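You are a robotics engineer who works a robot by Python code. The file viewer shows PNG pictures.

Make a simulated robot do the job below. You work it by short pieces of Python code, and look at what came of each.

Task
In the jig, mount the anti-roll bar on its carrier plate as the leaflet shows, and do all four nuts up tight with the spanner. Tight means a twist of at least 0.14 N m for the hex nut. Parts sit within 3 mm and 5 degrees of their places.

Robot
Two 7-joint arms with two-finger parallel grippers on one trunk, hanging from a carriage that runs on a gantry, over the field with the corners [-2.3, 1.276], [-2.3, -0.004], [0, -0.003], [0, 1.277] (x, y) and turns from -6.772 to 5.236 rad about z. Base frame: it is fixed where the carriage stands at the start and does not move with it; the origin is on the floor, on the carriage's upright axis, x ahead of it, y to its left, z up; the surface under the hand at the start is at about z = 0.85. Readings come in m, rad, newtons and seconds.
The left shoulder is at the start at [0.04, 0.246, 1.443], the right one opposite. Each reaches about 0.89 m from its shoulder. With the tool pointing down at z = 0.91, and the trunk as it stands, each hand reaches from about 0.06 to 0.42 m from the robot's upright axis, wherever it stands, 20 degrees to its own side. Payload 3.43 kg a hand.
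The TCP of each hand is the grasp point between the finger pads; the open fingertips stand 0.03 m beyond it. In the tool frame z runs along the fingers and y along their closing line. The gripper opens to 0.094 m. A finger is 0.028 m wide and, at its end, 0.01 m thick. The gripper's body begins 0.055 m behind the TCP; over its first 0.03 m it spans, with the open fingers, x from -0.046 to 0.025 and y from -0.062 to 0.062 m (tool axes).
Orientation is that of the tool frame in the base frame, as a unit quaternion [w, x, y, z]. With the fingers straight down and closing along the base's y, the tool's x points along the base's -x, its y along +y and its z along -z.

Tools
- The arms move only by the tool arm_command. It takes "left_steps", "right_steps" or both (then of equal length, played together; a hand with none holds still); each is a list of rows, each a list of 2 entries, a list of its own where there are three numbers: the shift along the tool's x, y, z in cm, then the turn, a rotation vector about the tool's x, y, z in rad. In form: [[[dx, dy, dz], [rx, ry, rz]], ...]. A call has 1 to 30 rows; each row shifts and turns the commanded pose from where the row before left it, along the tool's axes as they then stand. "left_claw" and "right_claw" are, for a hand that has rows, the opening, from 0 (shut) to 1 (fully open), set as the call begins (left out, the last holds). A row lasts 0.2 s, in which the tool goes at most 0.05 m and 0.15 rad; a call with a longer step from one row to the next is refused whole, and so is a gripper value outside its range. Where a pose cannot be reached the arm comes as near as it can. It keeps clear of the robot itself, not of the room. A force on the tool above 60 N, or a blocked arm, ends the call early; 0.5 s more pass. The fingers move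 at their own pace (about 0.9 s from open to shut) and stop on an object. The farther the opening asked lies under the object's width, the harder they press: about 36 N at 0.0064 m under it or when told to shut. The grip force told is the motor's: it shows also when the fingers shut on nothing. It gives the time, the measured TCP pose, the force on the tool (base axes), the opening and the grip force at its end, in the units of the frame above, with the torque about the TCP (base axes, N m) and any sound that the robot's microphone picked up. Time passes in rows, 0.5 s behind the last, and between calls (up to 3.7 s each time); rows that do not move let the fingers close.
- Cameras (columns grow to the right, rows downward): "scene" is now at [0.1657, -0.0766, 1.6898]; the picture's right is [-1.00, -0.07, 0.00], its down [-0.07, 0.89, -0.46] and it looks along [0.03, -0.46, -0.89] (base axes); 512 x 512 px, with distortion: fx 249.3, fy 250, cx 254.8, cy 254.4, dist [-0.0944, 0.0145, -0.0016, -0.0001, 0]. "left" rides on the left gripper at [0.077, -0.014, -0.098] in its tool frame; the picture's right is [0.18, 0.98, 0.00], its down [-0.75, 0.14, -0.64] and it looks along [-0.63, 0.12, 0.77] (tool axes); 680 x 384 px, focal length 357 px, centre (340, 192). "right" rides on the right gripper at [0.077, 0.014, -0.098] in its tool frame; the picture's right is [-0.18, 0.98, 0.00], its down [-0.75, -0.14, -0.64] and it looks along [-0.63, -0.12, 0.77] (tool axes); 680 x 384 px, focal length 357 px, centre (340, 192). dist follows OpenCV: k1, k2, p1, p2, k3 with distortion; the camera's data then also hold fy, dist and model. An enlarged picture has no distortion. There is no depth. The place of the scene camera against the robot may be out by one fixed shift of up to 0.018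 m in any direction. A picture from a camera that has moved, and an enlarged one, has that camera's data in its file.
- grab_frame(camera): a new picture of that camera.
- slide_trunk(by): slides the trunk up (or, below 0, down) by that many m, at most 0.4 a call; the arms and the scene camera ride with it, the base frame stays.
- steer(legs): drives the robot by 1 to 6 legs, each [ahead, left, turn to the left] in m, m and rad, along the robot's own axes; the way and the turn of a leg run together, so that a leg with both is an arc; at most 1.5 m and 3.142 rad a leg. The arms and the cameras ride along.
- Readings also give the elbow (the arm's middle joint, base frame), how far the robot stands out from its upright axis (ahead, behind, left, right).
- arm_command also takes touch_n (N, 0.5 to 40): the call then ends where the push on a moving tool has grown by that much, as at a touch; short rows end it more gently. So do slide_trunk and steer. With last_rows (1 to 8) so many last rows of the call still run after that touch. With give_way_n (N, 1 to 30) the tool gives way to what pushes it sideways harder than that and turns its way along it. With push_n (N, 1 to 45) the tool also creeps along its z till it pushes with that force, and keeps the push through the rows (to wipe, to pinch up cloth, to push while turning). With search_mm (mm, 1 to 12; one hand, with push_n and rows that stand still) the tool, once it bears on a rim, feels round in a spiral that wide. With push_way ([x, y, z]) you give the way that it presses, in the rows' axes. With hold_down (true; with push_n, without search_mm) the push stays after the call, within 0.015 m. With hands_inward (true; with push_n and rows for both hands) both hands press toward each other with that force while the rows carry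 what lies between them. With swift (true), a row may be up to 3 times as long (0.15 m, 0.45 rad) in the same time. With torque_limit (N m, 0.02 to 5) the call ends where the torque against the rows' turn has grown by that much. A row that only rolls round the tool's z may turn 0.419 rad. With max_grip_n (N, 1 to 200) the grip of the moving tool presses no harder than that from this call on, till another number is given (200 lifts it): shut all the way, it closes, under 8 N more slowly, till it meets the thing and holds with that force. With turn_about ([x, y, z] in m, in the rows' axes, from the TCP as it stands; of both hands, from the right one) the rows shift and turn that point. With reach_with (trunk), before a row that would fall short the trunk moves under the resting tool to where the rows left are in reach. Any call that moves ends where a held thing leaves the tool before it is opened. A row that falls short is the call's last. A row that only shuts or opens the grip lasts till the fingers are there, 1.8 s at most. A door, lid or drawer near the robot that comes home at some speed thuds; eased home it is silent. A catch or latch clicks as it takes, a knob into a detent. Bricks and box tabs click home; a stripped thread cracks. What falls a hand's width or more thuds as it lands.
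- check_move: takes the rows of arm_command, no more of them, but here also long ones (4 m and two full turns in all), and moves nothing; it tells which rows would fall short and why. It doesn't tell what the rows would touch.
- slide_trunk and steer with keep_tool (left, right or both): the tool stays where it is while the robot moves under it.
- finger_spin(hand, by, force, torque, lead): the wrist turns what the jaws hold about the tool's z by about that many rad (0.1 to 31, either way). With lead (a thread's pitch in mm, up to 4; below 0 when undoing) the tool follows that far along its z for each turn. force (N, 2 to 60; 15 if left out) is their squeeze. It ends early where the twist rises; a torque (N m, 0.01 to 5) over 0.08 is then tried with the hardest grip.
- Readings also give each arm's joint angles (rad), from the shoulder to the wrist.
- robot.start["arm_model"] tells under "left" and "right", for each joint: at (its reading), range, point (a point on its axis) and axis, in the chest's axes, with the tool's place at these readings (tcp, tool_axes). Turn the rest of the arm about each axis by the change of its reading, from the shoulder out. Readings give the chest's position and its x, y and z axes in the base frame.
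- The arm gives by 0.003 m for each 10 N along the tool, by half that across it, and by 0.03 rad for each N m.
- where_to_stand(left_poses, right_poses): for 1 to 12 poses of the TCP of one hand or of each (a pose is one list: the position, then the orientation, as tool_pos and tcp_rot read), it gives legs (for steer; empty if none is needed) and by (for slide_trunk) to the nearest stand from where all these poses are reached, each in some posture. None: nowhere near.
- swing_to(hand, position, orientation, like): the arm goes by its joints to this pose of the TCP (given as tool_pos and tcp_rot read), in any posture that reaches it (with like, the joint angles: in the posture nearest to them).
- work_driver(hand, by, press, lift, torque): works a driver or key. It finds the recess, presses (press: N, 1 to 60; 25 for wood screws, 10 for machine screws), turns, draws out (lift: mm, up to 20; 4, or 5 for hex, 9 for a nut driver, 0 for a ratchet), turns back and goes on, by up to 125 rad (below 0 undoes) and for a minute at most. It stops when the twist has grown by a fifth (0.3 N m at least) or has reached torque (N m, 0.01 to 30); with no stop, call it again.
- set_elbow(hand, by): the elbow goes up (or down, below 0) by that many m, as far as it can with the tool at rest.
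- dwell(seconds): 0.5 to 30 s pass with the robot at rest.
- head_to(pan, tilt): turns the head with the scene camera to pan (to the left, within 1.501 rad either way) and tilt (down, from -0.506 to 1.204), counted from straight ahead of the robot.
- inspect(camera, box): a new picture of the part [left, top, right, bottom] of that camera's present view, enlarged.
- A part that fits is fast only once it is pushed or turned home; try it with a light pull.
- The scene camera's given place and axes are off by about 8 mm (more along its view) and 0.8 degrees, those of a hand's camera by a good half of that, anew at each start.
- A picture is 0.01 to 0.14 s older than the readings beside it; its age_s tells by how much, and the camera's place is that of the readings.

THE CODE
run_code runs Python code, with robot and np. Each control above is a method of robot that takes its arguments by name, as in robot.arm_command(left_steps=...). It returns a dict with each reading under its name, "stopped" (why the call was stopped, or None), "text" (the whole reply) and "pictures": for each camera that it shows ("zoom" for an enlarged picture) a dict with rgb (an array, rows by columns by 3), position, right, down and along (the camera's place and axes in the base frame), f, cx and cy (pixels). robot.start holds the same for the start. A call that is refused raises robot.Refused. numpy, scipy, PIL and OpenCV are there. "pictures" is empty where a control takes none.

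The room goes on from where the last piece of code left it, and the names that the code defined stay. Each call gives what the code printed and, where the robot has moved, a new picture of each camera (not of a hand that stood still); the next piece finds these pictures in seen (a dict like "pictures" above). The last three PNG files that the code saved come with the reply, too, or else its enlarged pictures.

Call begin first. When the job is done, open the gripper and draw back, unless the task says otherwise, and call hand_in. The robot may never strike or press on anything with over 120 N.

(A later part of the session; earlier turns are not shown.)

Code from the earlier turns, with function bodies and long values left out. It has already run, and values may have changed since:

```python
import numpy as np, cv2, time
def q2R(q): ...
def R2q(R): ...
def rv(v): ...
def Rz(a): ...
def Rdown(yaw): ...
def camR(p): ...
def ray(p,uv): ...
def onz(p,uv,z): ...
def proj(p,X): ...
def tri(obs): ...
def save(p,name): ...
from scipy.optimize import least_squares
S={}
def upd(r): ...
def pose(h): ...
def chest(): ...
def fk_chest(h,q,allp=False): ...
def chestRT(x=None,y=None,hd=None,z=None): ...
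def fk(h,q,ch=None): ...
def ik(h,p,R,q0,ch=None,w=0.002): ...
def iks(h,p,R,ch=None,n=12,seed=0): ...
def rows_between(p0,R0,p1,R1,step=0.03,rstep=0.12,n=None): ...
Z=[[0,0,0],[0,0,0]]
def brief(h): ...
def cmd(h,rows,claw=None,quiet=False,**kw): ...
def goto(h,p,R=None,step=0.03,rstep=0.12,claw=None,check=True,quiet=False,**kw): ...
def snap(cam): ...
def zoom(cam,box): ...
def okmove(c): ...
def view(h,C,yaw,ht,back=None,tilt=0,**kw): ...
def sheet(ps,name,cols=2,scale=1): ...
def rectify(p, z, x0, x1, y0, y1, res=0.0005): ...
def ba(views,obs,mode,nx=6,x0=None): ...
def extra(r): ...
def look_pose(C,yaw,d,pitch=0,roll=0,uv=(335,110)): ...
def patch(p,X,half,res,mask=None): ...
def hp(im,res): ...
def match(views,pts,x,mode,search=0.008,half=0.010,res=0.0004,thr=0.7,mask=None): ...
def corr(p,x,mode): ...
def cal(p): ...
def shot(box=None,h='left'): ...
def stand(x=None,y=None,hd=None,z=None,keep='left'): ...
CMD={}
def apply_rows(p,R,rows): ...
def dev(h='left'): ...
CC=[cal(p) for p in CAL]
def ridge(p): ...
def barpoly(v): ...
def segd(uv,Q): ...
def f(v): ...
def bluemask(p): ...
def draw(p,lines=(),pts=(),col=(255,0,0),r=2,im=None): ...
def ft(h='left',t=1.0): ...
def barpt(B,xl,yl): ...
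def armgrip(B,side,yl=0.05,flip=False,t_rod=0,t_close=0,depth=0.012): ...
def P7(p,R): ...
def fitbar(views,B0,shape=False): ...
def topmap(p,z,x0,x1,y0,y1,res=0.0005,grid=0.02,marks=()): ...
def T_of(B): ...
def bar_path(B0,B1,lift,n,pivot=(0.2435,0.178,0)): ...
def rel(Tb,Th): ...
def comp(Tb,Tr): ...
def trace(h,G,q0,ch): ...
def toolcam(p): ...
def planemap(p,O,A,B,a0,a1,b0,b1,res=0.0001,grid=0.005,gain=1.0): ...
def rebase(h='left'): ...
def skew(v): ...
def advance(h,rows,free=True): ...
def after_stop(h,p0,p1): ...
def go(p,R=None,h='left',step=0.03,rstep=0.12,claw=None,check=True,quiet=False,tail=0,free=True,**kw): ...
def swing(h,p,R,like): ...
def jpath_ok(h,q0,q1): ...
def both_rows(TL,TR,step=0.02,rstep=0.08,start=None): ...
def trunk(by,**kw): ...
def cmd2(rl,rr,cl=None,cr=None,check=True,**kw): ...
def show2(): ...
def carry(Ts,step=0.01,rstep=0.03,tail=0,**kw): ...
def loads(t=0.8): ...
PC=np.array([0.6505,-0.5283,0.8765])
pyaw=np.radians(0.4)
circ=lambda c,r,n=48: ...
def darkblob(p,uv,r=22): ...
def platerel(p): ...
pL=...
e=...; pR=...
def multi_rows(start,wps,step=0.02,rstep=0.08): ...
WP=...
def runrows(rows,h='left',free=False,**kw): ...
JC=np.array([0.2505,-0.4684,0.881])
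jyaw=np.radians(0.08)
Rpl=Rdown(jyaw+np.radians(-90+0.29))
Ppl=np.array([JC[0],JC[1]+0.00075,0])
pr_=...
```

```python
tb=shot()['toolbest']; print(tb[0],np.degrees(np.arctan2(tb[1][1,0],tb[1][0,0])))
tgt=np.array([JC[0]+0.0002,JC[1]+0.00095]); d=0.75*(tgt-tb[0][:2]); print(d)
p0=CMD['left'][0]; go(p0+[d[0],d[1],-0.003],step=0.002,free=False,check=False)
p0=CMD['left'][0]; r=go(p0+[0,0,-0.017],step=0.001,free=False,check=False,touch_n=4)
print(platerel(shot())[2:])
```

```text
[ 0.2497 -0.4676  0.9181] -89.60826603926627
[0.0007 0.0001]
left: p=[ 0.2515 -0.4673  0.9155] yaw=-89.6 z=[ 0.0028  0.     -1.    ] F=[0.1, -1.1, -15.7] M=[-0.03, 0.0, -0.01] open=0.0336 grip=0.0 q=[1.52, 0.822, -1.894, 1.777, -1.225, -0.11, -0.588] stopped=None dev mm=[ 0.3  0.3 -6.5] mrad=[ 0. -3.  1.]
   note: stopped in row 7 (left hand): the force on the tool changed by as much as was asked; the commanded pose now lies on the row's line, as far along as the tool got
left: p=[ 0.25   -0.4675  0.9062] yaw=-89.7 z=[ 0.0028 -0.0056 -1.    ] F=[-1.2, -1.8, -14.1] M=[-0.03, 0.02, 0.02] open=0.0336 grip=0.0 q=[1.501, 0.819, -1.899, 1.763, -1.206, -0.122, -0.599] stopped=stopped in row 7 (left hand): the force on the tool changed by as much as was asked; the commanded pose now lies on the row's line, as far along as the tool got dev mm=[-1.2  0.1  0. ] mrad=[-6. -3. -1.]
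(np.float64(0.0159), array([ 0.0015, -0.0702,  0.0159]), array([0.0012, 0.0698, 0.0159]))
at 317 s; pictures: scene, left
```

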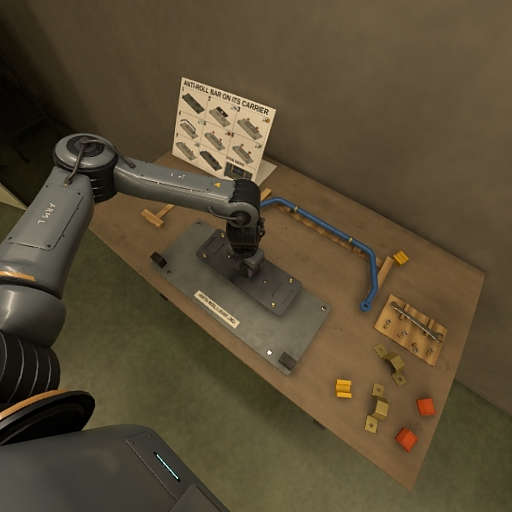

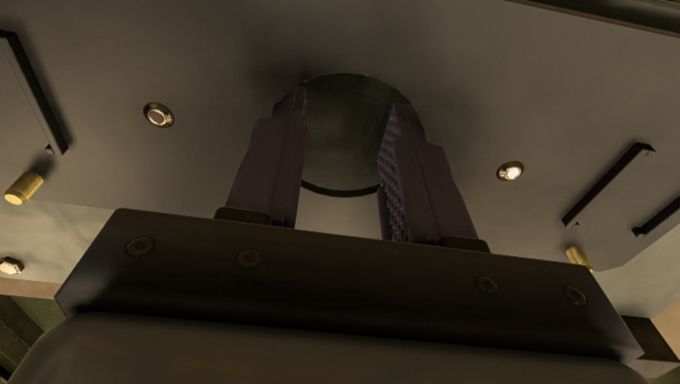

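```python
for i in range(9):
    cmd('left',[[[0,0,0.075],[0,0,0]]]*2+[Z]*2,quiet=True); F=S['left_ft_force']; print(pose('left')[0],F,S['left_moment'])
    if F[2]>1: break
if F[2]>1:
    cmd('left',[Z]*4,claw=0.15)
    rebase('left'); p0=CMD['left'][0]; go([p0[0],p0[1],0.96],Rdown(-np.pi/2),step=0.01)
```

```text
[ 0.25   -0.4675  0.9058] [-1.6, -3.1, -13.2] [-0.03, 0.05, 0.04]
[ 0.2503 -0.4676  0.9044] [-1.0, -1.5, -12.2] [0.01, 0.07, 0.02]
[ 0.2503 -0.4677  0.9042] [-1.1, -3.1, -6.9] [0.21, -0.02, 0.0]
[ 0.2507 -0.468   0.9041] [-2.4, -1.0, -5.2] [0.37, -0.01, -0.02]
[ 0.2508 -0.4681  0.904 ] [-2.4, -0.5, -1.7] [0.52, 0.03, 0.04]
[ 0.2508 -0.4682  0.9037] [-4.0, -0.4, 1.8] [0.71, 0.02, 0.02]
left: p=[ 0.2526 -0.4675  0.9021] yaw=-89.6 z=[ 0.0028  0.     -1.    ] F=[0.3, 0.2, -0.2] M=[-0.01, 0.0, -0.01] open=0.0137 grip=0.1 q=[1.492, 0.815, -1.901, 1.751, -1.203, -0.124, -0.604] stopped=None
left: p=[ 0.251  -0.4669  0.9604] yaw=-90.1 z=[-0.     -0.0057 -1.    ] F=[-0.5, -0.4, 0.4] M=[0.0, -0.01, -0.01] open=0.0137 grip=0.2 q=[1.604, 0.855, -1.868, 1.845, -1.299, -0.056, -0.557] stopped=None dev mm=[-0.8  0.4  0.2] mrad=[-3.  1. -1.]
at 329 s; pictures: scene, left
```

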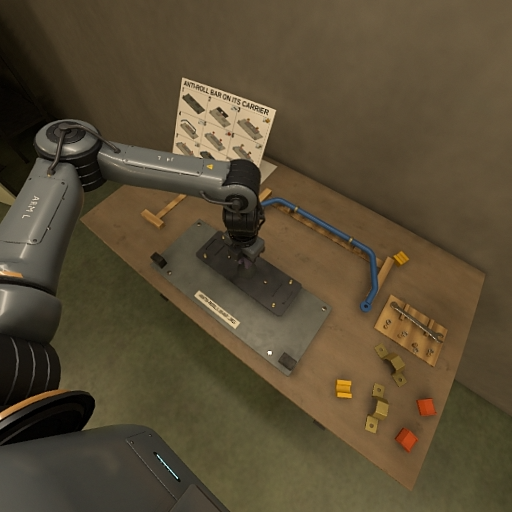

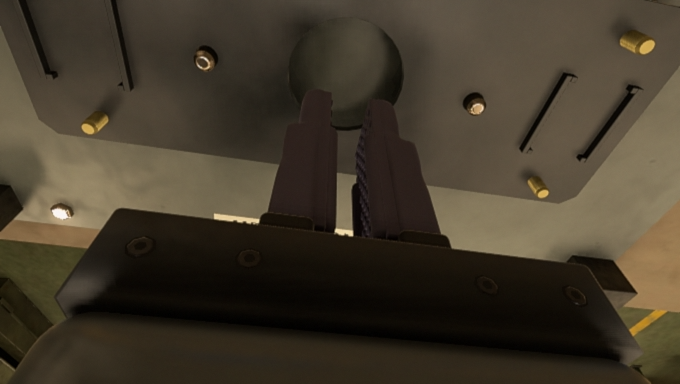

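```python
def zoom_at(X,w=200,h='left'):
    p=shot(h=h); u,v=proj(p,X)[0]; hh=w*384/680
    l=int(np.clip(u-w/2,0,680-w)); t=int(np.clip(v-hh/2,0,384-hh)); return shot([l,t,l+w,t+hh],h=h)
SV={'L':[],'R':[]}
cmd('left',[Z],claw=1,quiet=True)
for nm,C in(('L',[JC[0]+0.13,JC[1],0.888]),('R',[JC[0]-0.13,JC[1],0.888])):
    yaws=(-170,-90,0,80) if nm=='L' else (80,0,-90,-170)
    for yaw in yaws:
        p_,R_=look_pose(C,yaw,0.24,8,0,uv=(335,125))
        try:
            go(p_,R_,step=0.04,rstep=0.14,tail=1,quiet=True); SV[nm].append(zoom_at(C,300))
        except RuntimeError as e: print(nm,yaw,e)
sheet(SV['L']+SV['R'],'z0.png',cols=2)
print({k:v for k,v in SV['L'][0].items() if k!='rgb'})
```

```text
{'position': array([ 0.3022, -0.5029,  1.1163]), 'right': array([-0.3409,  0.9398,  0.0246]), 'down': array([0.7976, 0.2753, 0.5367]), 'along': array([ 0.4976,  0.2026, -0.8434]), 'f': 808.3, 'cx': 340.0, 'cy': 365.4, 'age_s': 0.039, 'tool': (array([ 0.3589, -0.478 ,  1.0024]), array([[-0.9749, -0.1695, -0.1444],
       [-0.1683,  0.9855, -0.0203],
       [ 0.1457,  0.0045, -0.9893]])), 'hand': 'left', 'cal': True, 'toolbest': (array([ 0.3594, -0.4779,  1.0027]), array([[-0.975 , -0.1698, -0.1435],
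       [-0.1685,  0.9855, -0.0211],
       [ 0.145 ,  0.0036, -0.9894]]))}
at 351 s; pictures: scene, left, z0.png
```

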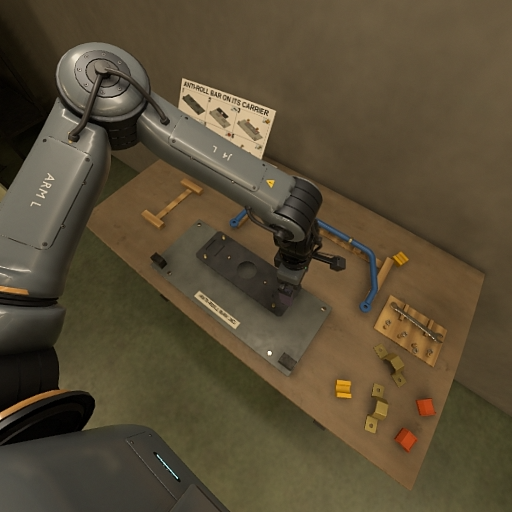

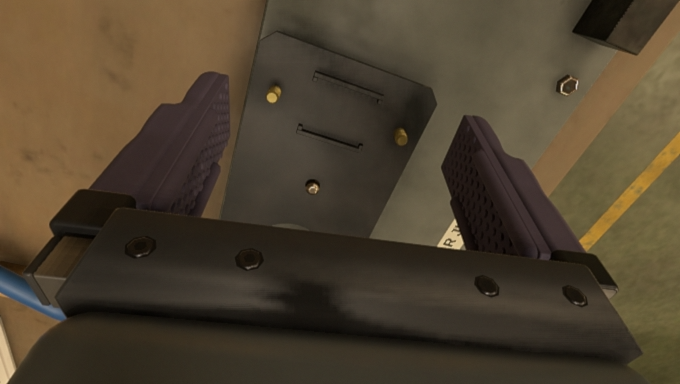

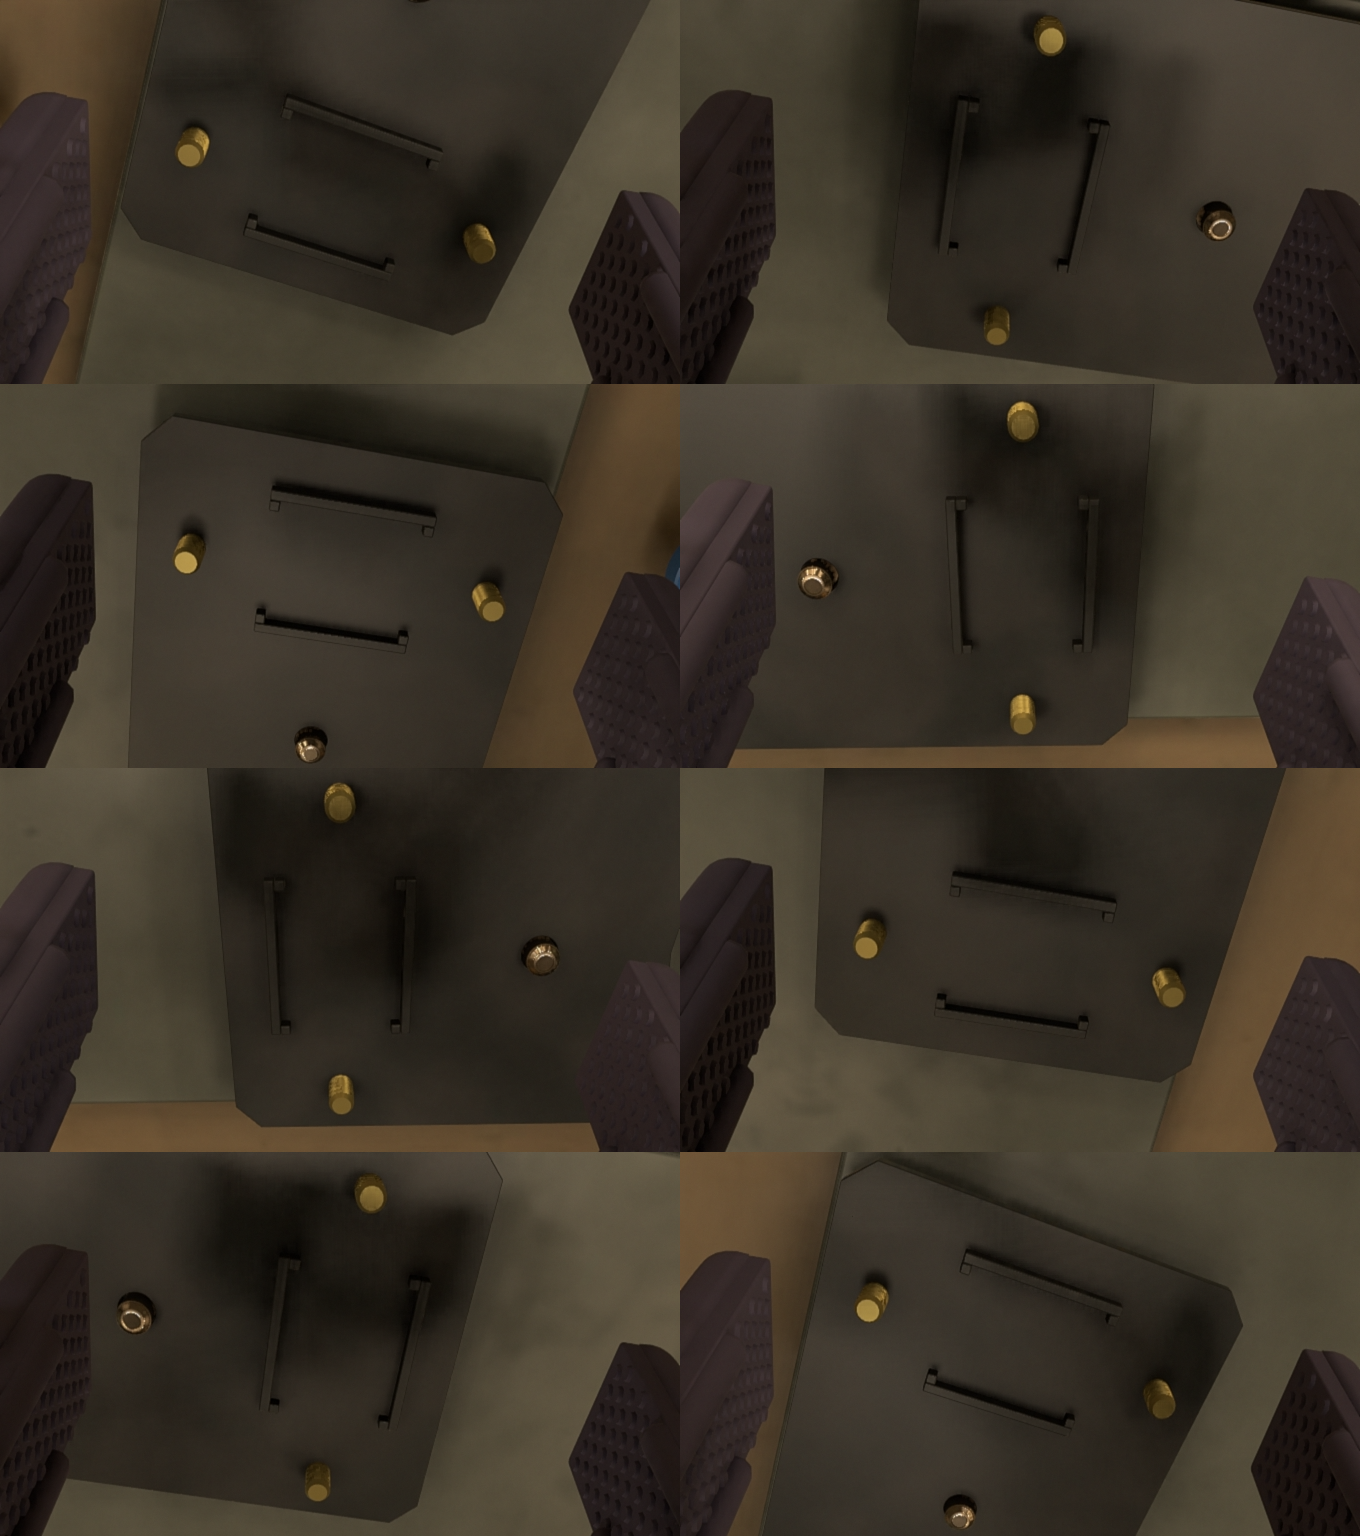

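```python
A=SV['L']+SV['R']
def T(d): 
    X,e=tri([(A[i],(u-680*(i%2),v-384*(i//2))) for i,(u,v) in d.items()]); return X,np.round(np.array(e)*1000,1)
ST={}
for n,d in dict(LB={0:(190,153),1:(1050,41),2:(491,609),3:(1022,722)},LF={0:(482,252),1:(996,334),2:(186,562),3:(1022,425)},
   RB={4:(341,1103),5:(1171,995),6:(372,1199),7:(868,1309)},RF={4:(340,808),5:(866,947),6:(317,1490),7:(1161,1406)}).items():
    ST[n]=T(d)[0]; print(n,T(d))
print('corner LB end',T({0:(141,239),2:(545,483),3:(1127,724)}))
print('corner LF end',T({0:(452,335),1:(887,320),2:(174,416)}))
print('corner RB end',T({4:(236,1106),5:(1160,1082),6:(503,1180),7:(879,1160)}))
print('corner RF end',T({5:(839,1034),6:(418,1505),7:(1229,1288)}))
print('pinL',T({1:(1220,228),2:(311,754),3:(814,586)})); print('pinR',T({4:(543,964),6:(133,1320),7:(962,1520)}))
print('lug L in back',T({0:(287,114),1:(1093,127),2:(402,641),3:(966,648)}))
print('lug L out front',T({0:(389,266),1:(953,249),2:(274,505),3:(1084,504)}))
sheet([topmap(p,0.890,c-0.04,c+0.04,-0.53,-0.41,0.0002,0.005) for p,c in((A[0],0.38),(A[3],0.38),(A[4],0.12),(A[6],0.12))],'z0.png',cols=4)
```

```text
LB (array([ 0.3809, -0.5131,  0.8956]), array([0.5, 0. , 0.2, 0.4]))
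LF (array([ 0.3806, -0.4242,  0.8962]), array([0.5, 0.3, 0.2, 0.1]))
RB (array([ 0.1209, -0.5123,  0.8973]), array([0.8, 0.6, 0.5, 0.7]))
RF (array([ 0.1205, -0.4241,  0.8974]), array([0.5, 0.3, 0.2, 0.4]))
corner LB end (array([ 0.4163, -0.521 ,  0.8841]), array([0.5, 0.1, 0.4]))
corner LF end (array([ 0.4158, -0.4163,  0.8837]), array([0.6, 0.4, 0.6]))
corner RB end (array([ 0.0859, -0.5205,  0.8847]), array([0.7, 0.8, 0.4, 0.5]))
corner RF end (array([ 0.0853, -0.4168,  0.8849]), array([0.3, 0.6, 0.6]))
pinL (array([ 0.3201, -0.4694,  0.8918]), array([0.2, 0.2, 0.3]))
pinR (array([ 0.1802, -0.4675,  0.8934]), array([0.5, 0.5, 0.7]))
lug L in back (array([ 0.3636, -0.4909,  0.8882]), array([0.5, 0.5, 0.2, 0.2]))
lug L out front (array([ 0.3979, -0.4466,  0.8874]), array([0.7, 0.6, 0.2, 0.7]))
at 351 s; pictures: z0.png
```

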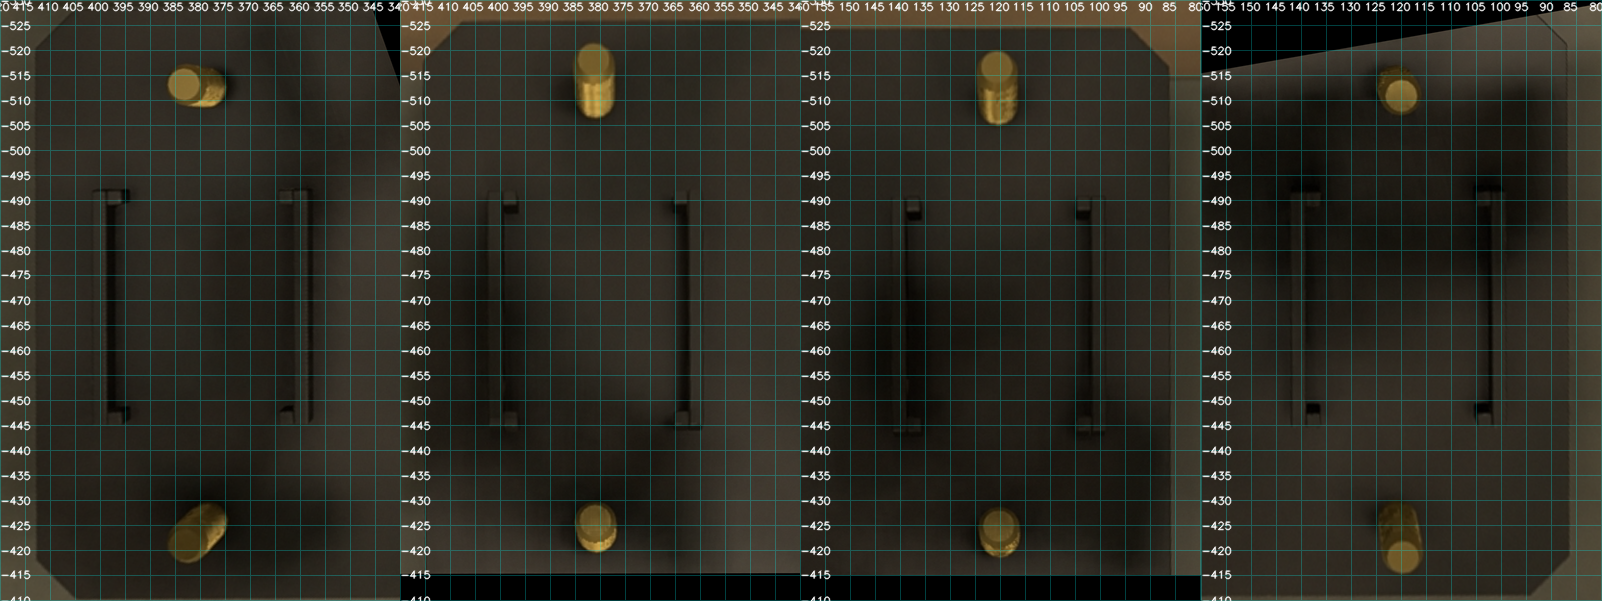

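```python
ZP=0.885
SEAT={'L':np.array([0.3807,-0.4685]),'R':np.array([0.1207,-0.4683])}
go([0.22,-0.45,1.04],Rdown(np.radians(-90)),step=0.04,quiet=True)
robot.head_to(pan=0.1,tilt=1.15)
stand(x=-0.40,y=0.0,hd=-92,keep=None); rebase('left'); rebase('right')
print(brief('left')); print(S['stands out'])
```

```text
stand [-0.3971, -0.0009, -1.607] [-0.3974, 0.0008, 1.3088]
left: p=[-0.1746 -0.4498  1.0406] yaw=-89.8 z=[-0.      0.0028 -1.    ] F=[0.2, -0.1, -0.4] M=[0.0, -0.01, -0.01] open=0.0935 grip=0.0 q=[2.028, 0.738, -2.187, 2.007, -1.168, 0.182, -0.335] stopped=None
[0.702, 0.094, 0.535, 0.593]
at 357 s; pictures: scene, right, left
```

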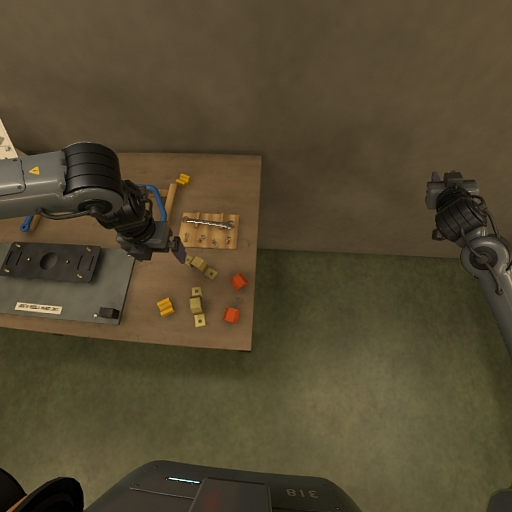

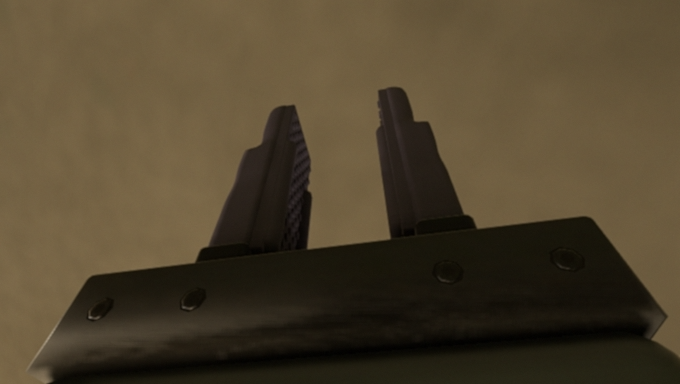

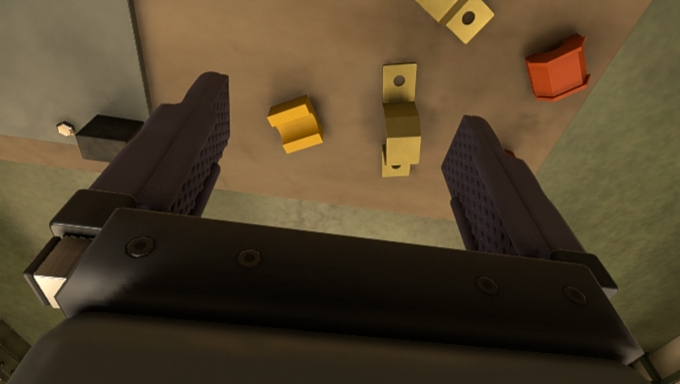

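```python
def survey(C,yaws,d=0.22,pit=8,w=200,rol=0):
    out=[]
    for yaw in yaws:
        p_,R_=look_pose(C,yaw,d,pit,rol,uv=(335,125))
        try:
            go(p_,R_,step=0.04,rstep=0.14,tail=1,quiet=True); out.append(zoom_at(C,w))
        except RuntimeError as e: print(C,yaw,str(e)[:150])
    return out
p=shot()
Y1=onz(p,(296,122),0.868); C2=onz(p,(402,122),0.87); R1=onz(p,(557,68),0.865); print(Y1,C2,R1)
VY1=survey(Y1,(-160,-70,20))
VC2=survey(C2,(10,-80,-170),w=260)
VR1=survey(R1,(-150,-60,30))
sheet(VY1+VC2+VR1,'z0.png',cols=3)
```

```text
[-0.1484 -0.3647  0.868 ] [-0.239  -0.3828  0.87  ] [-0.347  -0.4493  0.865 ]
at 380 s; pictures: scene, left
```

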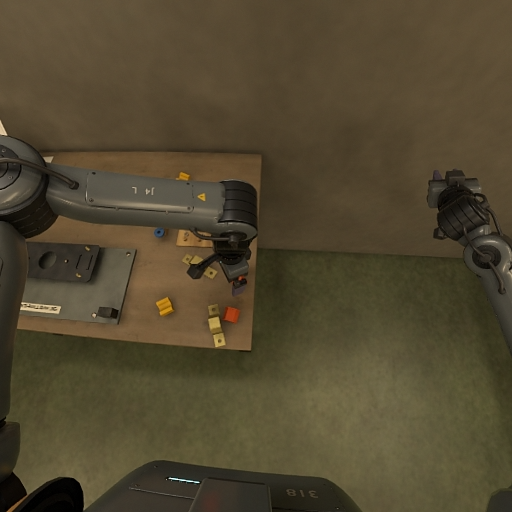

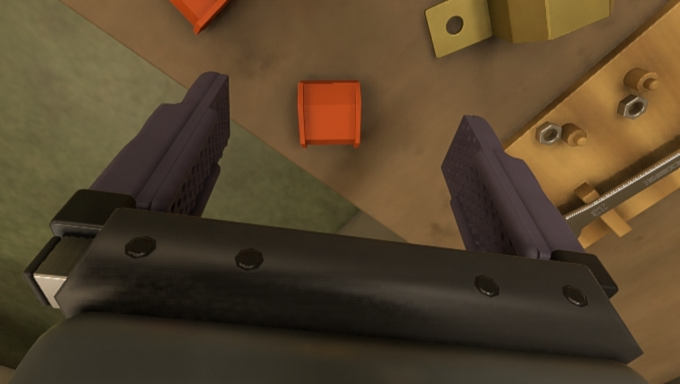

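```python
for p in VY1+VC2+VR1: print(p['tool'][0],p['tool'][1][:,2],round(np.degrees(np.arctan2(p['tool'][1][1,0],p['tool'][1][0,0]))))
sheet(VY1+VC2+VR1,'z0.png',cols=3,scale=0.75)
save(zoom('scene',[140,240,280,360]),'z1.png')
print(brief('left'),S['left_elbow']); print(S['text'])
```

```text
[-0.1625 -0.3717  0.9638] [-0.1304 -0.0534 -0.99  ] -160
[-0.1434 -0.3778  0.9642] [ 0.0425 -0.1271 -0.991 ] -70
[-0.1337 -0.3567  0.9652] [ 0.1325  0.0414 -0.9903] 20
[-0.2249 -0.3766  0.9666] [ 0.1397  0.0287 -0.9898] 10
[-0.2343 -0.3974  0.9656] [ 0.0273 -0.1378 -0.9901] -80
[-0.2533 -0.3879  0.9648] [-0.1398 -0.0263 -0.9898] -170
[-0.3608 -0.4598  0.9619] [-0.1161 -0.0681 -0.9909] -150
[-0.338  -0.4632  0.9608] [ 0.0709 -0.1212 -0.9901] -60
[-0.335  -0.4394  0.9602] [ 0.1192  0.0714 -0.9903] 30
left: p=[-0.335  -0.4394  0.9602] yaw=30.2 z=[ 0.1192  0.0714 -0.9903] F=[0.6, 0.5, 0.4] M=[0.01, 0.01, 0.0] open=0.0935 grip=0.1 q=[1.745, 0.218, -2.053, 1.709, -1.234, 0.169, 2.018] stopped=None [-0.1183, -0.3824, 1.3493]
time: 379.5
left_tool_pos: [-0.335, -0.4394, 0.9602]
left_tcp_rot: [-0.019, 0.963, 0.26, 0.067]
left_ft_force: [0.6, 0.5, 0.4]
left_moment: [0.01, 0.01, 0.0]
left_opening: 0.0935
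left_grip_force: 0.1
left_joint angles: [1.745, 0.218, -2.053, 1.709, -1.234, 0.169, 2.018]
left_elbow: [-0.1183, -0.3824, 1.3493]
right_tool_pos: [-0.8616, -0.653, 1.1047]
right_tcp_rot: [0.197, 0.566, 0.608, -0.521]
right_ft_force: [-0.5, 0.2, 0.2]
right_moment: [-0.02, 0.02, 0.03]
right_opening: 0.0311
right_grip_force: 0.2
right_joint angles: [0.504, 0.935, -0.466, 1.747, -0.197, -0.956, 0.766]
right_elbow: [-0.9123, -0.1481, 1.1291]
left joints allow a turn about the tool's z of: [5.236, -1.047]
trunk travel left (down, up): [-0.457, 0.324]
robot x, y, heading: [-0.3975, -0.0009, -1.607]
stands out: [0.702, 0.094, 0.363, 0.593]
chest position: [-0.3978, -0.0003, 1.3043]
chest axes: [[-0.0326, -0.9995, 0.0001], [0.9995, -0.0326, -0.0001], [0.0001, 0.0, 1.0]]
head pan, tilt: [0.099, 1.152]
at 380 s; pictures: z0.png, z1.png
```

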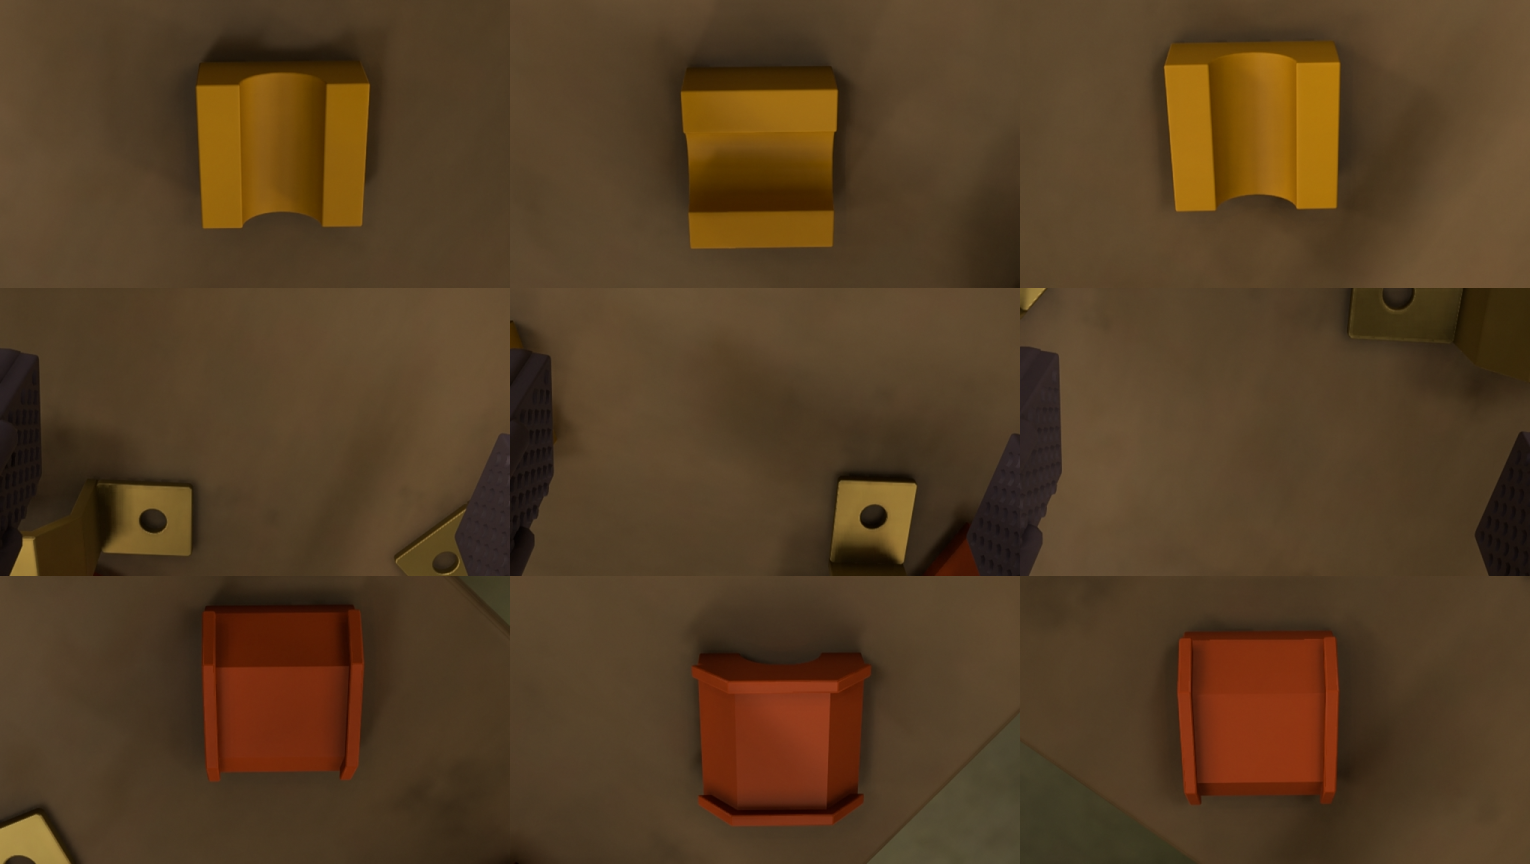

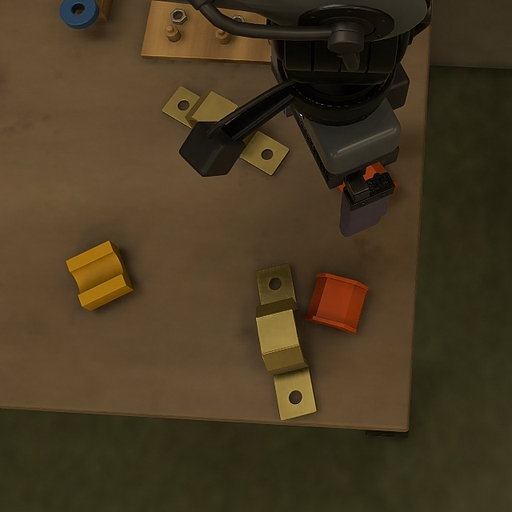

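```python
def fitpts(model,x0,obs,fixed=()):
    x0=np.array(x0,float); free=[i for i in range(len(x0)) if i not in fixed]
    def f(v):
        x=x0.copy(); x[free]=v; M=model(x); out=[]
        for p,uvs in obs:
            Q=proj(p,M)
            for uv in uvs:
                d=Q-np.array(uv); out.append(d[np.argmin((d**2).sum(1))]*356.6/p['f'])
        return np.concatenate(out)
    s=least_squares(f,x0[free],x_scale=0.001,loss='soft_l1'); x=x0.copy(); x[free]=s.x; return x,np.sqrt(np.mean(s.fun**2))
def place(L,x,y,z,yaw): return np.array(L)@Rz(yaw).T+[x,y,z]
def ybush(v):  # x,y,z0,yaw,L,W,H,g
    L,W,H,g=v[4:8]; pts=[[sx*L/2,sy*W/2,z] for sx in(-1,1) for sy in(-1,1) for z in(0,H)]+[[sx*L/2,sy*g/2,H] for sx in(-1,1) for sy in(-1,1)]
    return place(pts,*v[:4])
def tile(pts,i,cols=3,s=0.75): return [(u/s-680*(i%cols),v/s-384*(i//cols)) for u,v in pts]
oY=[(VY1[0],tile([(196,85),(370,83),(362,225),(203,228),(240,85),(326,83),(323,226),(242,228),(203,62),(361,61)],0)),
    (VY1[1],tile([(681,91),(837,89),(832,246),(690,248),(686,69),(832,68),(688,212),(833,211)],1)),
    (VY1[2],tile([(1165,66),(1339,62),(1336,208),(1175,211),(1173,44),(1333,42),(1210,65),(1297,63),(1215,210),(1297,208)],2))]
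xY,e=fitpts(ybush,[Y1[0],Y1[1],0.85,np.radians(28),0.036,0.04,0.02,0.019],oY); print(xY,np.degrees(xY[3]),e)
def rbush(v): # x,y,z0,yaw, L(outer), W body, H body, wtop body, hside body, flange t, flange out
    L,W,H,wt,hs,t,o=v[4:11]; pts=[]
    for sx in(-1,1):
        for sy in(-1,1):
            xi=sx*(L/2-t); pts+=[[xi,sy*W/2,0],[xi,sy*W/2,hs],[xi,sy*wt/2,H]]
            for xx in(xi,sx*L/2): pts+=[[xx,sy*(W/2+o),hs+0.41*o],[xx,sy*(wt/2+0.41*o),H+o]]
    return place(pts,*v[:4])
sheet([zoom_ for zoom_ in VR1],'z0.png',cols=2,scale=1.4)
```

```text
[-0.1494 -0.3587  0.8513  0.5285  0.0361  0.0398  0.0182  0.0203] 30.279218827672985 0.8124919515488028
at 380 s; pictures: z0.png
```

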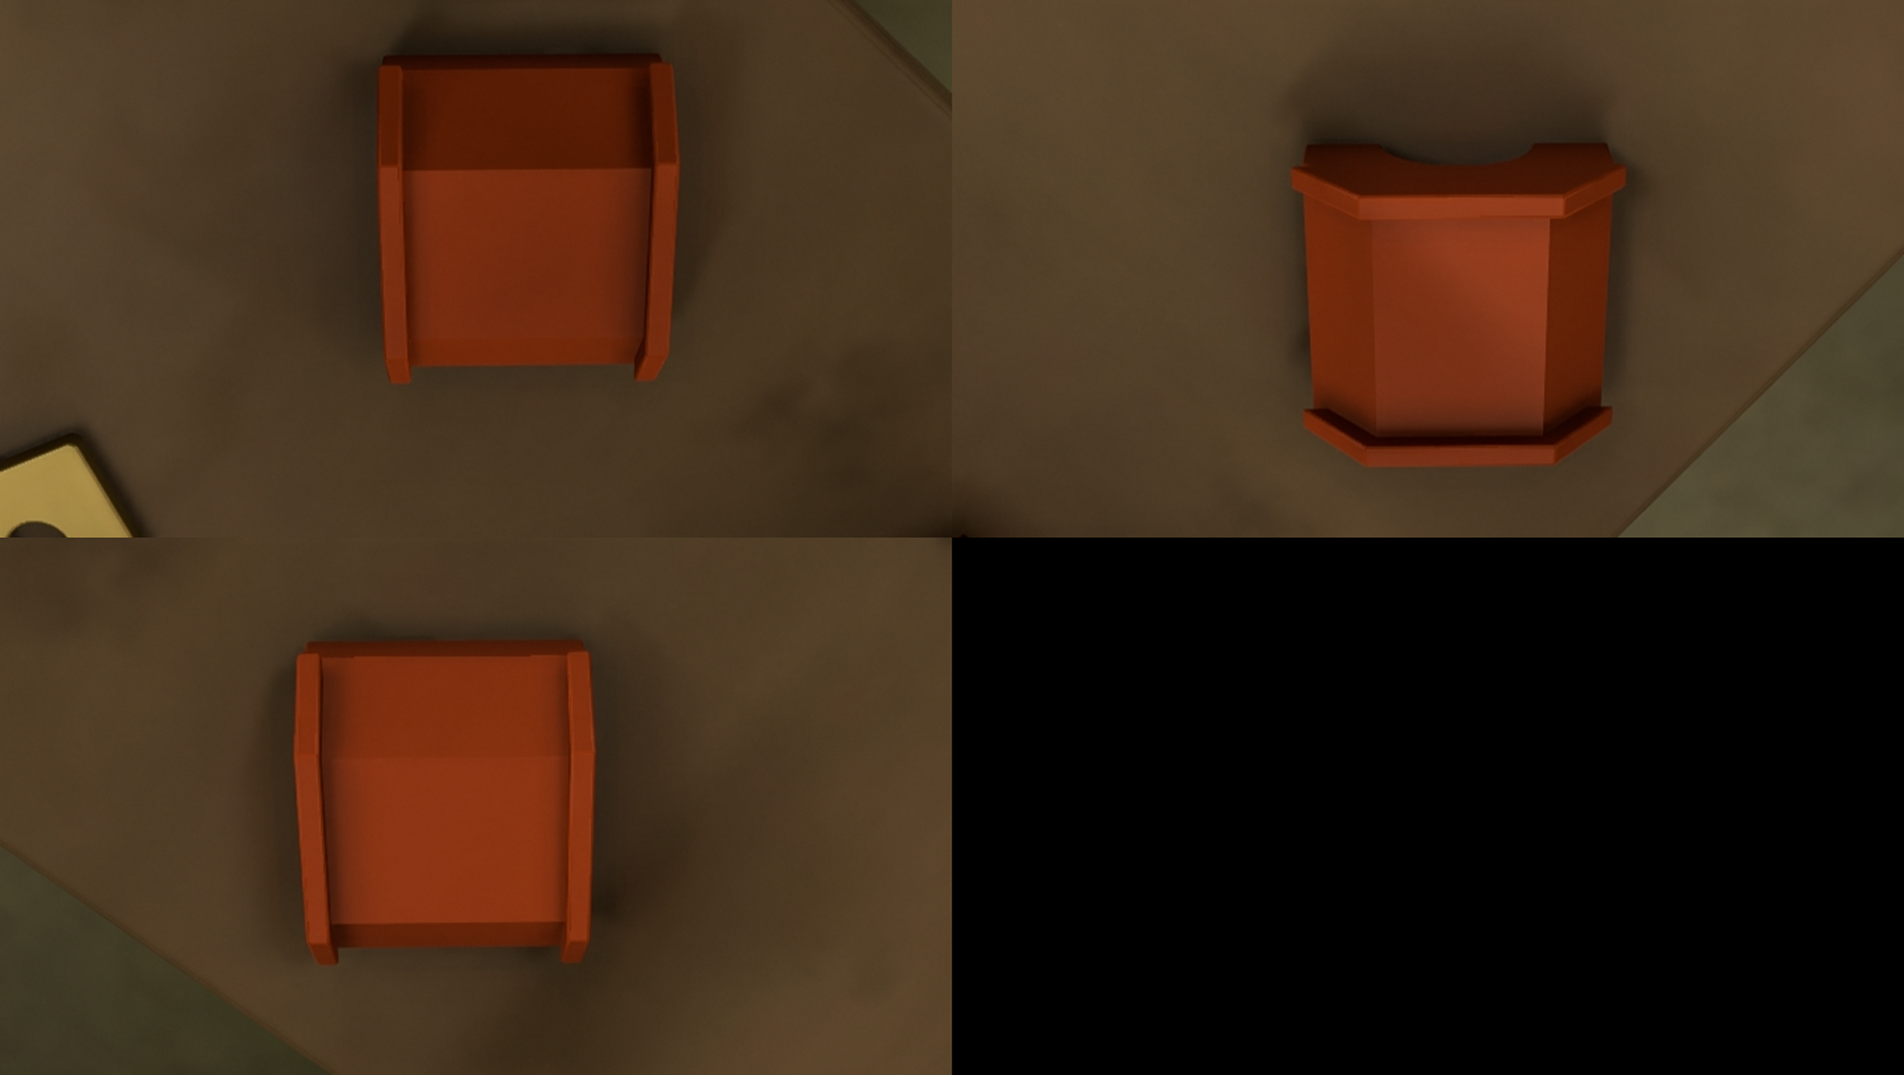

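```python
def near_yaw(yaw,period=np.pi,lo=np.radians(-175),hi=np.radians(95),pref=0):
    c=[yaw+k*period for k in range(-8,9) if lo<=yaw+k*period<=hi]; return min(c,key=lambda a:abs(a-pref))
def ybox(v): 
    L,W,H=0.036,0.040,0.0195; a=[[-L/2,-W/2],[L/2,-W/2],[L/2,W/2],[-L/2,W/2],[-L/2,-W/2]]
    return [place([[x,y,z] for x,y in a],*v[:4]) for z in(0,H)]
gy=xY[3]; R_=Rdown(gy)
go([xY[0],xY[1],0.96],R_,step=0.03,claw=0.62,quiet=True)
go([xY[0],xY[1],0.915],R_,step=0.015,tail=2)
z1=shot([220,30,460,165]); save(draw(z1,ybox([xY[0],xY[1],0.85,gy])),'z0.png')
```

```text
left: p=[-0.1511 -0.3588  0.9162] yaw=30.5 z=[ 0.0025 -0.0014 -1.    ] F=[0.3, 0.1, -0.8] M=[0.04, 0.03, -0.02] open=0.0586 grip=0.0 q=[1.663, 0.913, -2.159, 2.161, -1.101, -0.23, 1.742] stopped=None dev mm=[-1.5 -0.1  1. ] mrad=[-1. -2.  3.]
at 383 s; pictures: scene, left, z0.png
```

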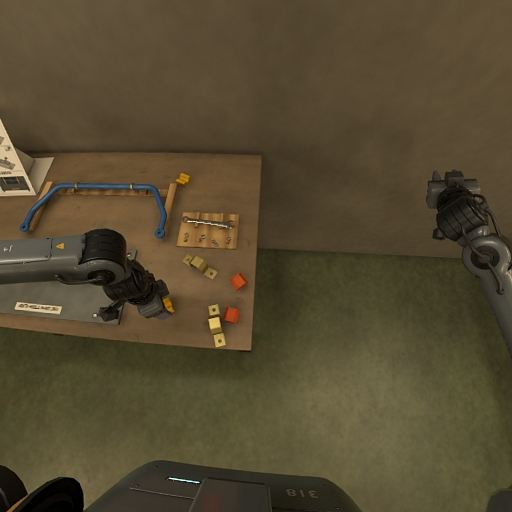

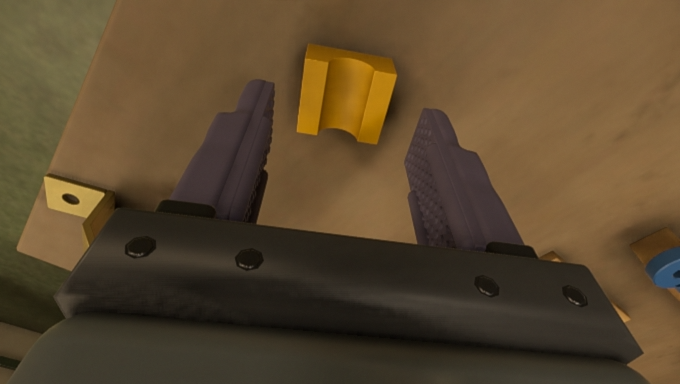

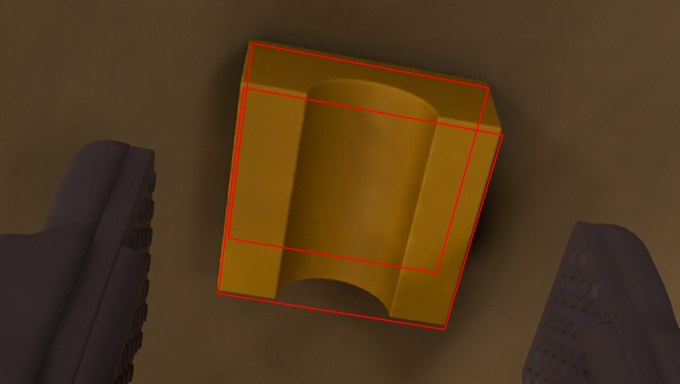

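```python
go([xY[0]+0.0005,xY[1]+0.0003,0.885],step=0.005,touch_n=4)
cmd('left',[Z]*7,claw=0,max_grip_n=15)
go([xY[0],xY[1],0.96],step=0.015,tail=1)
z1=shot([220,50,460,185]); save(z1,'z0.png')
```

```text
left: p=[-0.1487 -0.3569  0.8846] yaw=30.5 z=[ 0.0025 -0.0014 -1.    ] F=[-0.7, 0.8, 0.1] M=[-0.01, 0.02, -0.02] open=0.0586 grip=0.0 q=[1.59, 0.894, -2.173, 2.105, -1.045, -0.278, 1.698] stopped=None dev mm=[ 0.2  1.3 -0.4] mrad=[-1. -2.  3.]
left: p=[-0.1488 -0.357   0.8846] yaw=30.3 z=[ 0.0025 -0.0014 -1.    ] F=[0.2, 0.8, -0.1] M=[0.04, 0.02, -0.03] open=0.0393 grip=13.8 q=[1.59, 0.894, -2.173, 2.105, -1.045, -0.278, 1.695] stopped=None
left: p=[-0.1497 -0.3594  0.9609] yaw=30.3 z=[ 0.0025 -0.0014 -1.    ] F=[0.2, 0.6, 0.4] M=[-0.02, 0.04, 0.02] open=0.0393 grip=13.5 q=[1.742, 0.955, -2.098, 2.231, -1.203, -0.155, 1.782] stopped=None dev mm=[-0.3 -0.6  0.8] mrad=[-1. -2. -1.]
at 390 s; pictures: scene, left, z0.png
```

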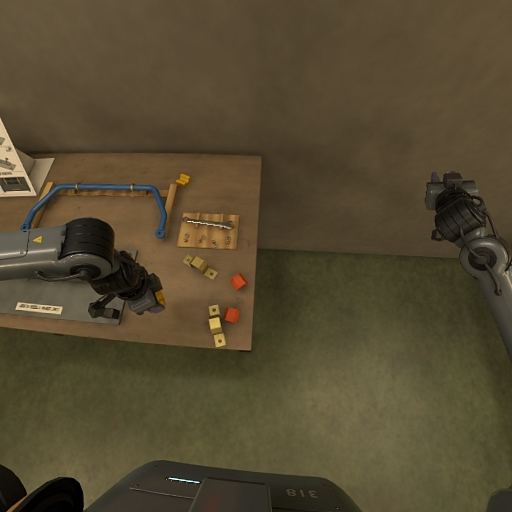

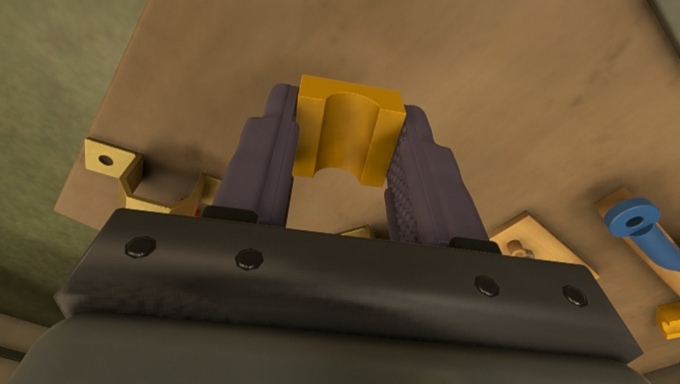

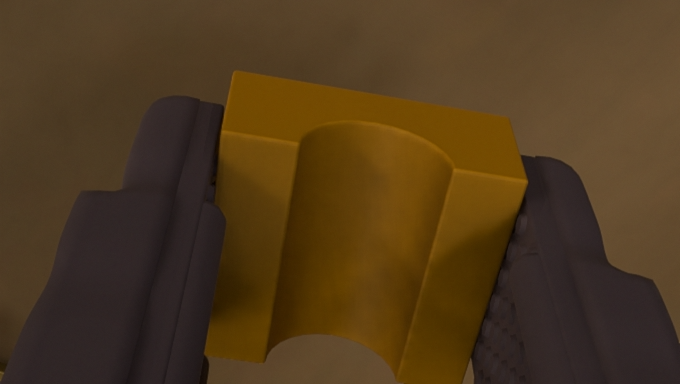

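```python
def held_fit(p,model,x0,uvs,fixed):
    # fit in a frame that is the tool frame turned upright (x = tool x, z up), origin at the TCP
    t=toolcam(p); F=np.diag([1,-1,-1.]); q=dict(t); q['position']=F@t['position']; q['right'],q['down'],q['along']=(F@camR(t)).T
    return fitpts(model,x0,[(q,uvs)],fixed)
hb,e=held_fit(z1,ybush,[0,0,-0.0346,0,0.036,0.040,0.0195,0.0203],[(234,70),(511,118),(221,130),(528,181),(299,141),(454,168),(265,362)],fixed=(4,5,7)); print(hb,e)
hb2,e=held_fit(z1,ybush,[0,0,-0.0346,0,0.036,0.040,0.0195,0.0203],[(234,70),(511,118),(221,130),(528,181),(299,141),(454,168),(265,362)],fixed=(2,4,)); print(hb2,e)
STUD={'LB':(0.3808,-0.5128),'LF':(0.3807,-0.4243),'RB':(0.1208,-0.5125),'RF':(0.1206,-0.4242)}
def stud_sil(p,c,z0=0.885,z1=0.8968):
    pts=np.vstack([circ([c[0],c[1],z0],0.004,24),circ([c[0],c[1],z1-0.001],0.004,24),circ([c[0],c[1],z1],0.0031,24)])
    return cv2.convexHull(proj(p,pts).astype(np.float32))[:,0]
def find_stud(p,c,z0=0.885,rng=0.004):
    a=p['rgb'].astype(np.float32); sat=np.clip(((a[...,0]-a[...,2])/(a[...,0]+8)-0.33)/0.15,0,1)
    def sc(d):
        m=np.zeros(sat.shape,np.uint8); cv2.fillPoly(m,[(stud_sil(p,np.array(c)+d,z0)*16).round().astype(np.int32)],255,cv2.LINE_AA,4)
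        return -((m/255.)*(2*sat-1)).sum()/max(1,(m/255.).sum())
    g=np.arange(-rng,rng+1e-9,0.001); best=min(((sc(np.array([i,j])),i,j) for i in g for j in g))
    d=np.array(best[1:])
    for st in(0.0004,0.00015):
        g=np.arange(-2,3)*st; best=min(((sc(d+[i,j]),d[0]+i,d[1]+j) for i in g for j in g)); d=np.array(best[1:])
    return d,-best[0]
go([-0.15,-0.43,0.99],Rdown(np.radians(2)),step=0.03,quiet=True)
stand(x=0.0,y=0.0,hd=-90,keep=None); rebase('left'); rebase('right')
go([SEAT['L'][0],SEAT['L'][1],0.975],Rdown(0),step=0.03,quiet=True)
go([SEAT['L'][0],SEAT['L'][1],0.945],Rdown(0),step=0.015,tail=2)
z2=shot([190,10,510,190]); im=z2['rgb'].copy()
for n in('LB','LF'):
    d,s=find_stud(z2,STUD[n]); print(n,d,s); cv2.polylines(im,[(stud_sil(z2,np.array(STUD[n])+d)*16).round().astype(np.int32)],True,(255,0,0),1,cv2.LINE_AA,4)
save(im,'z0.png'); print(z2['toolbest'][0])
```

```text
[ 0.     -0.0004 -0.0337  0.0049  0.036   0.04    0.0186  0.0203] 0.22882842663728856
[-0.0003 -0.0005 -0.0346  0.0045  0.036   0.0403  0.0188  0.0203] 0.23025480011037575
stand [-0.0062, 0.0019, -1.571] [-0.0057, 0.0006, 1.3043]
left: p=[ 0.3806 -0.4702  0.945 ] yaw=-0.1 z=[ 0.004  0.002 -1.   ] F=[0.3, -0.4, -0.1] M=[0.01, -0.03, 0.0] open=0.0393 grip=13.4 q=[1.738, 1.007, -2.117, 1.7, -1.159, 0.037, 0.674] stopped=None dev mm=[-0.1 -1.1 -0. ] mrad=[ 2. -3. -1.]
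LB [ 0.0006 -0.0015] 0.6658968193750835
LF [-0.0001 -0.001 ] 0.9729629888461733
[ 0.3809 -0.4704  0.9451]
at 398 s; pictures: scene, right, left, z0.png
```

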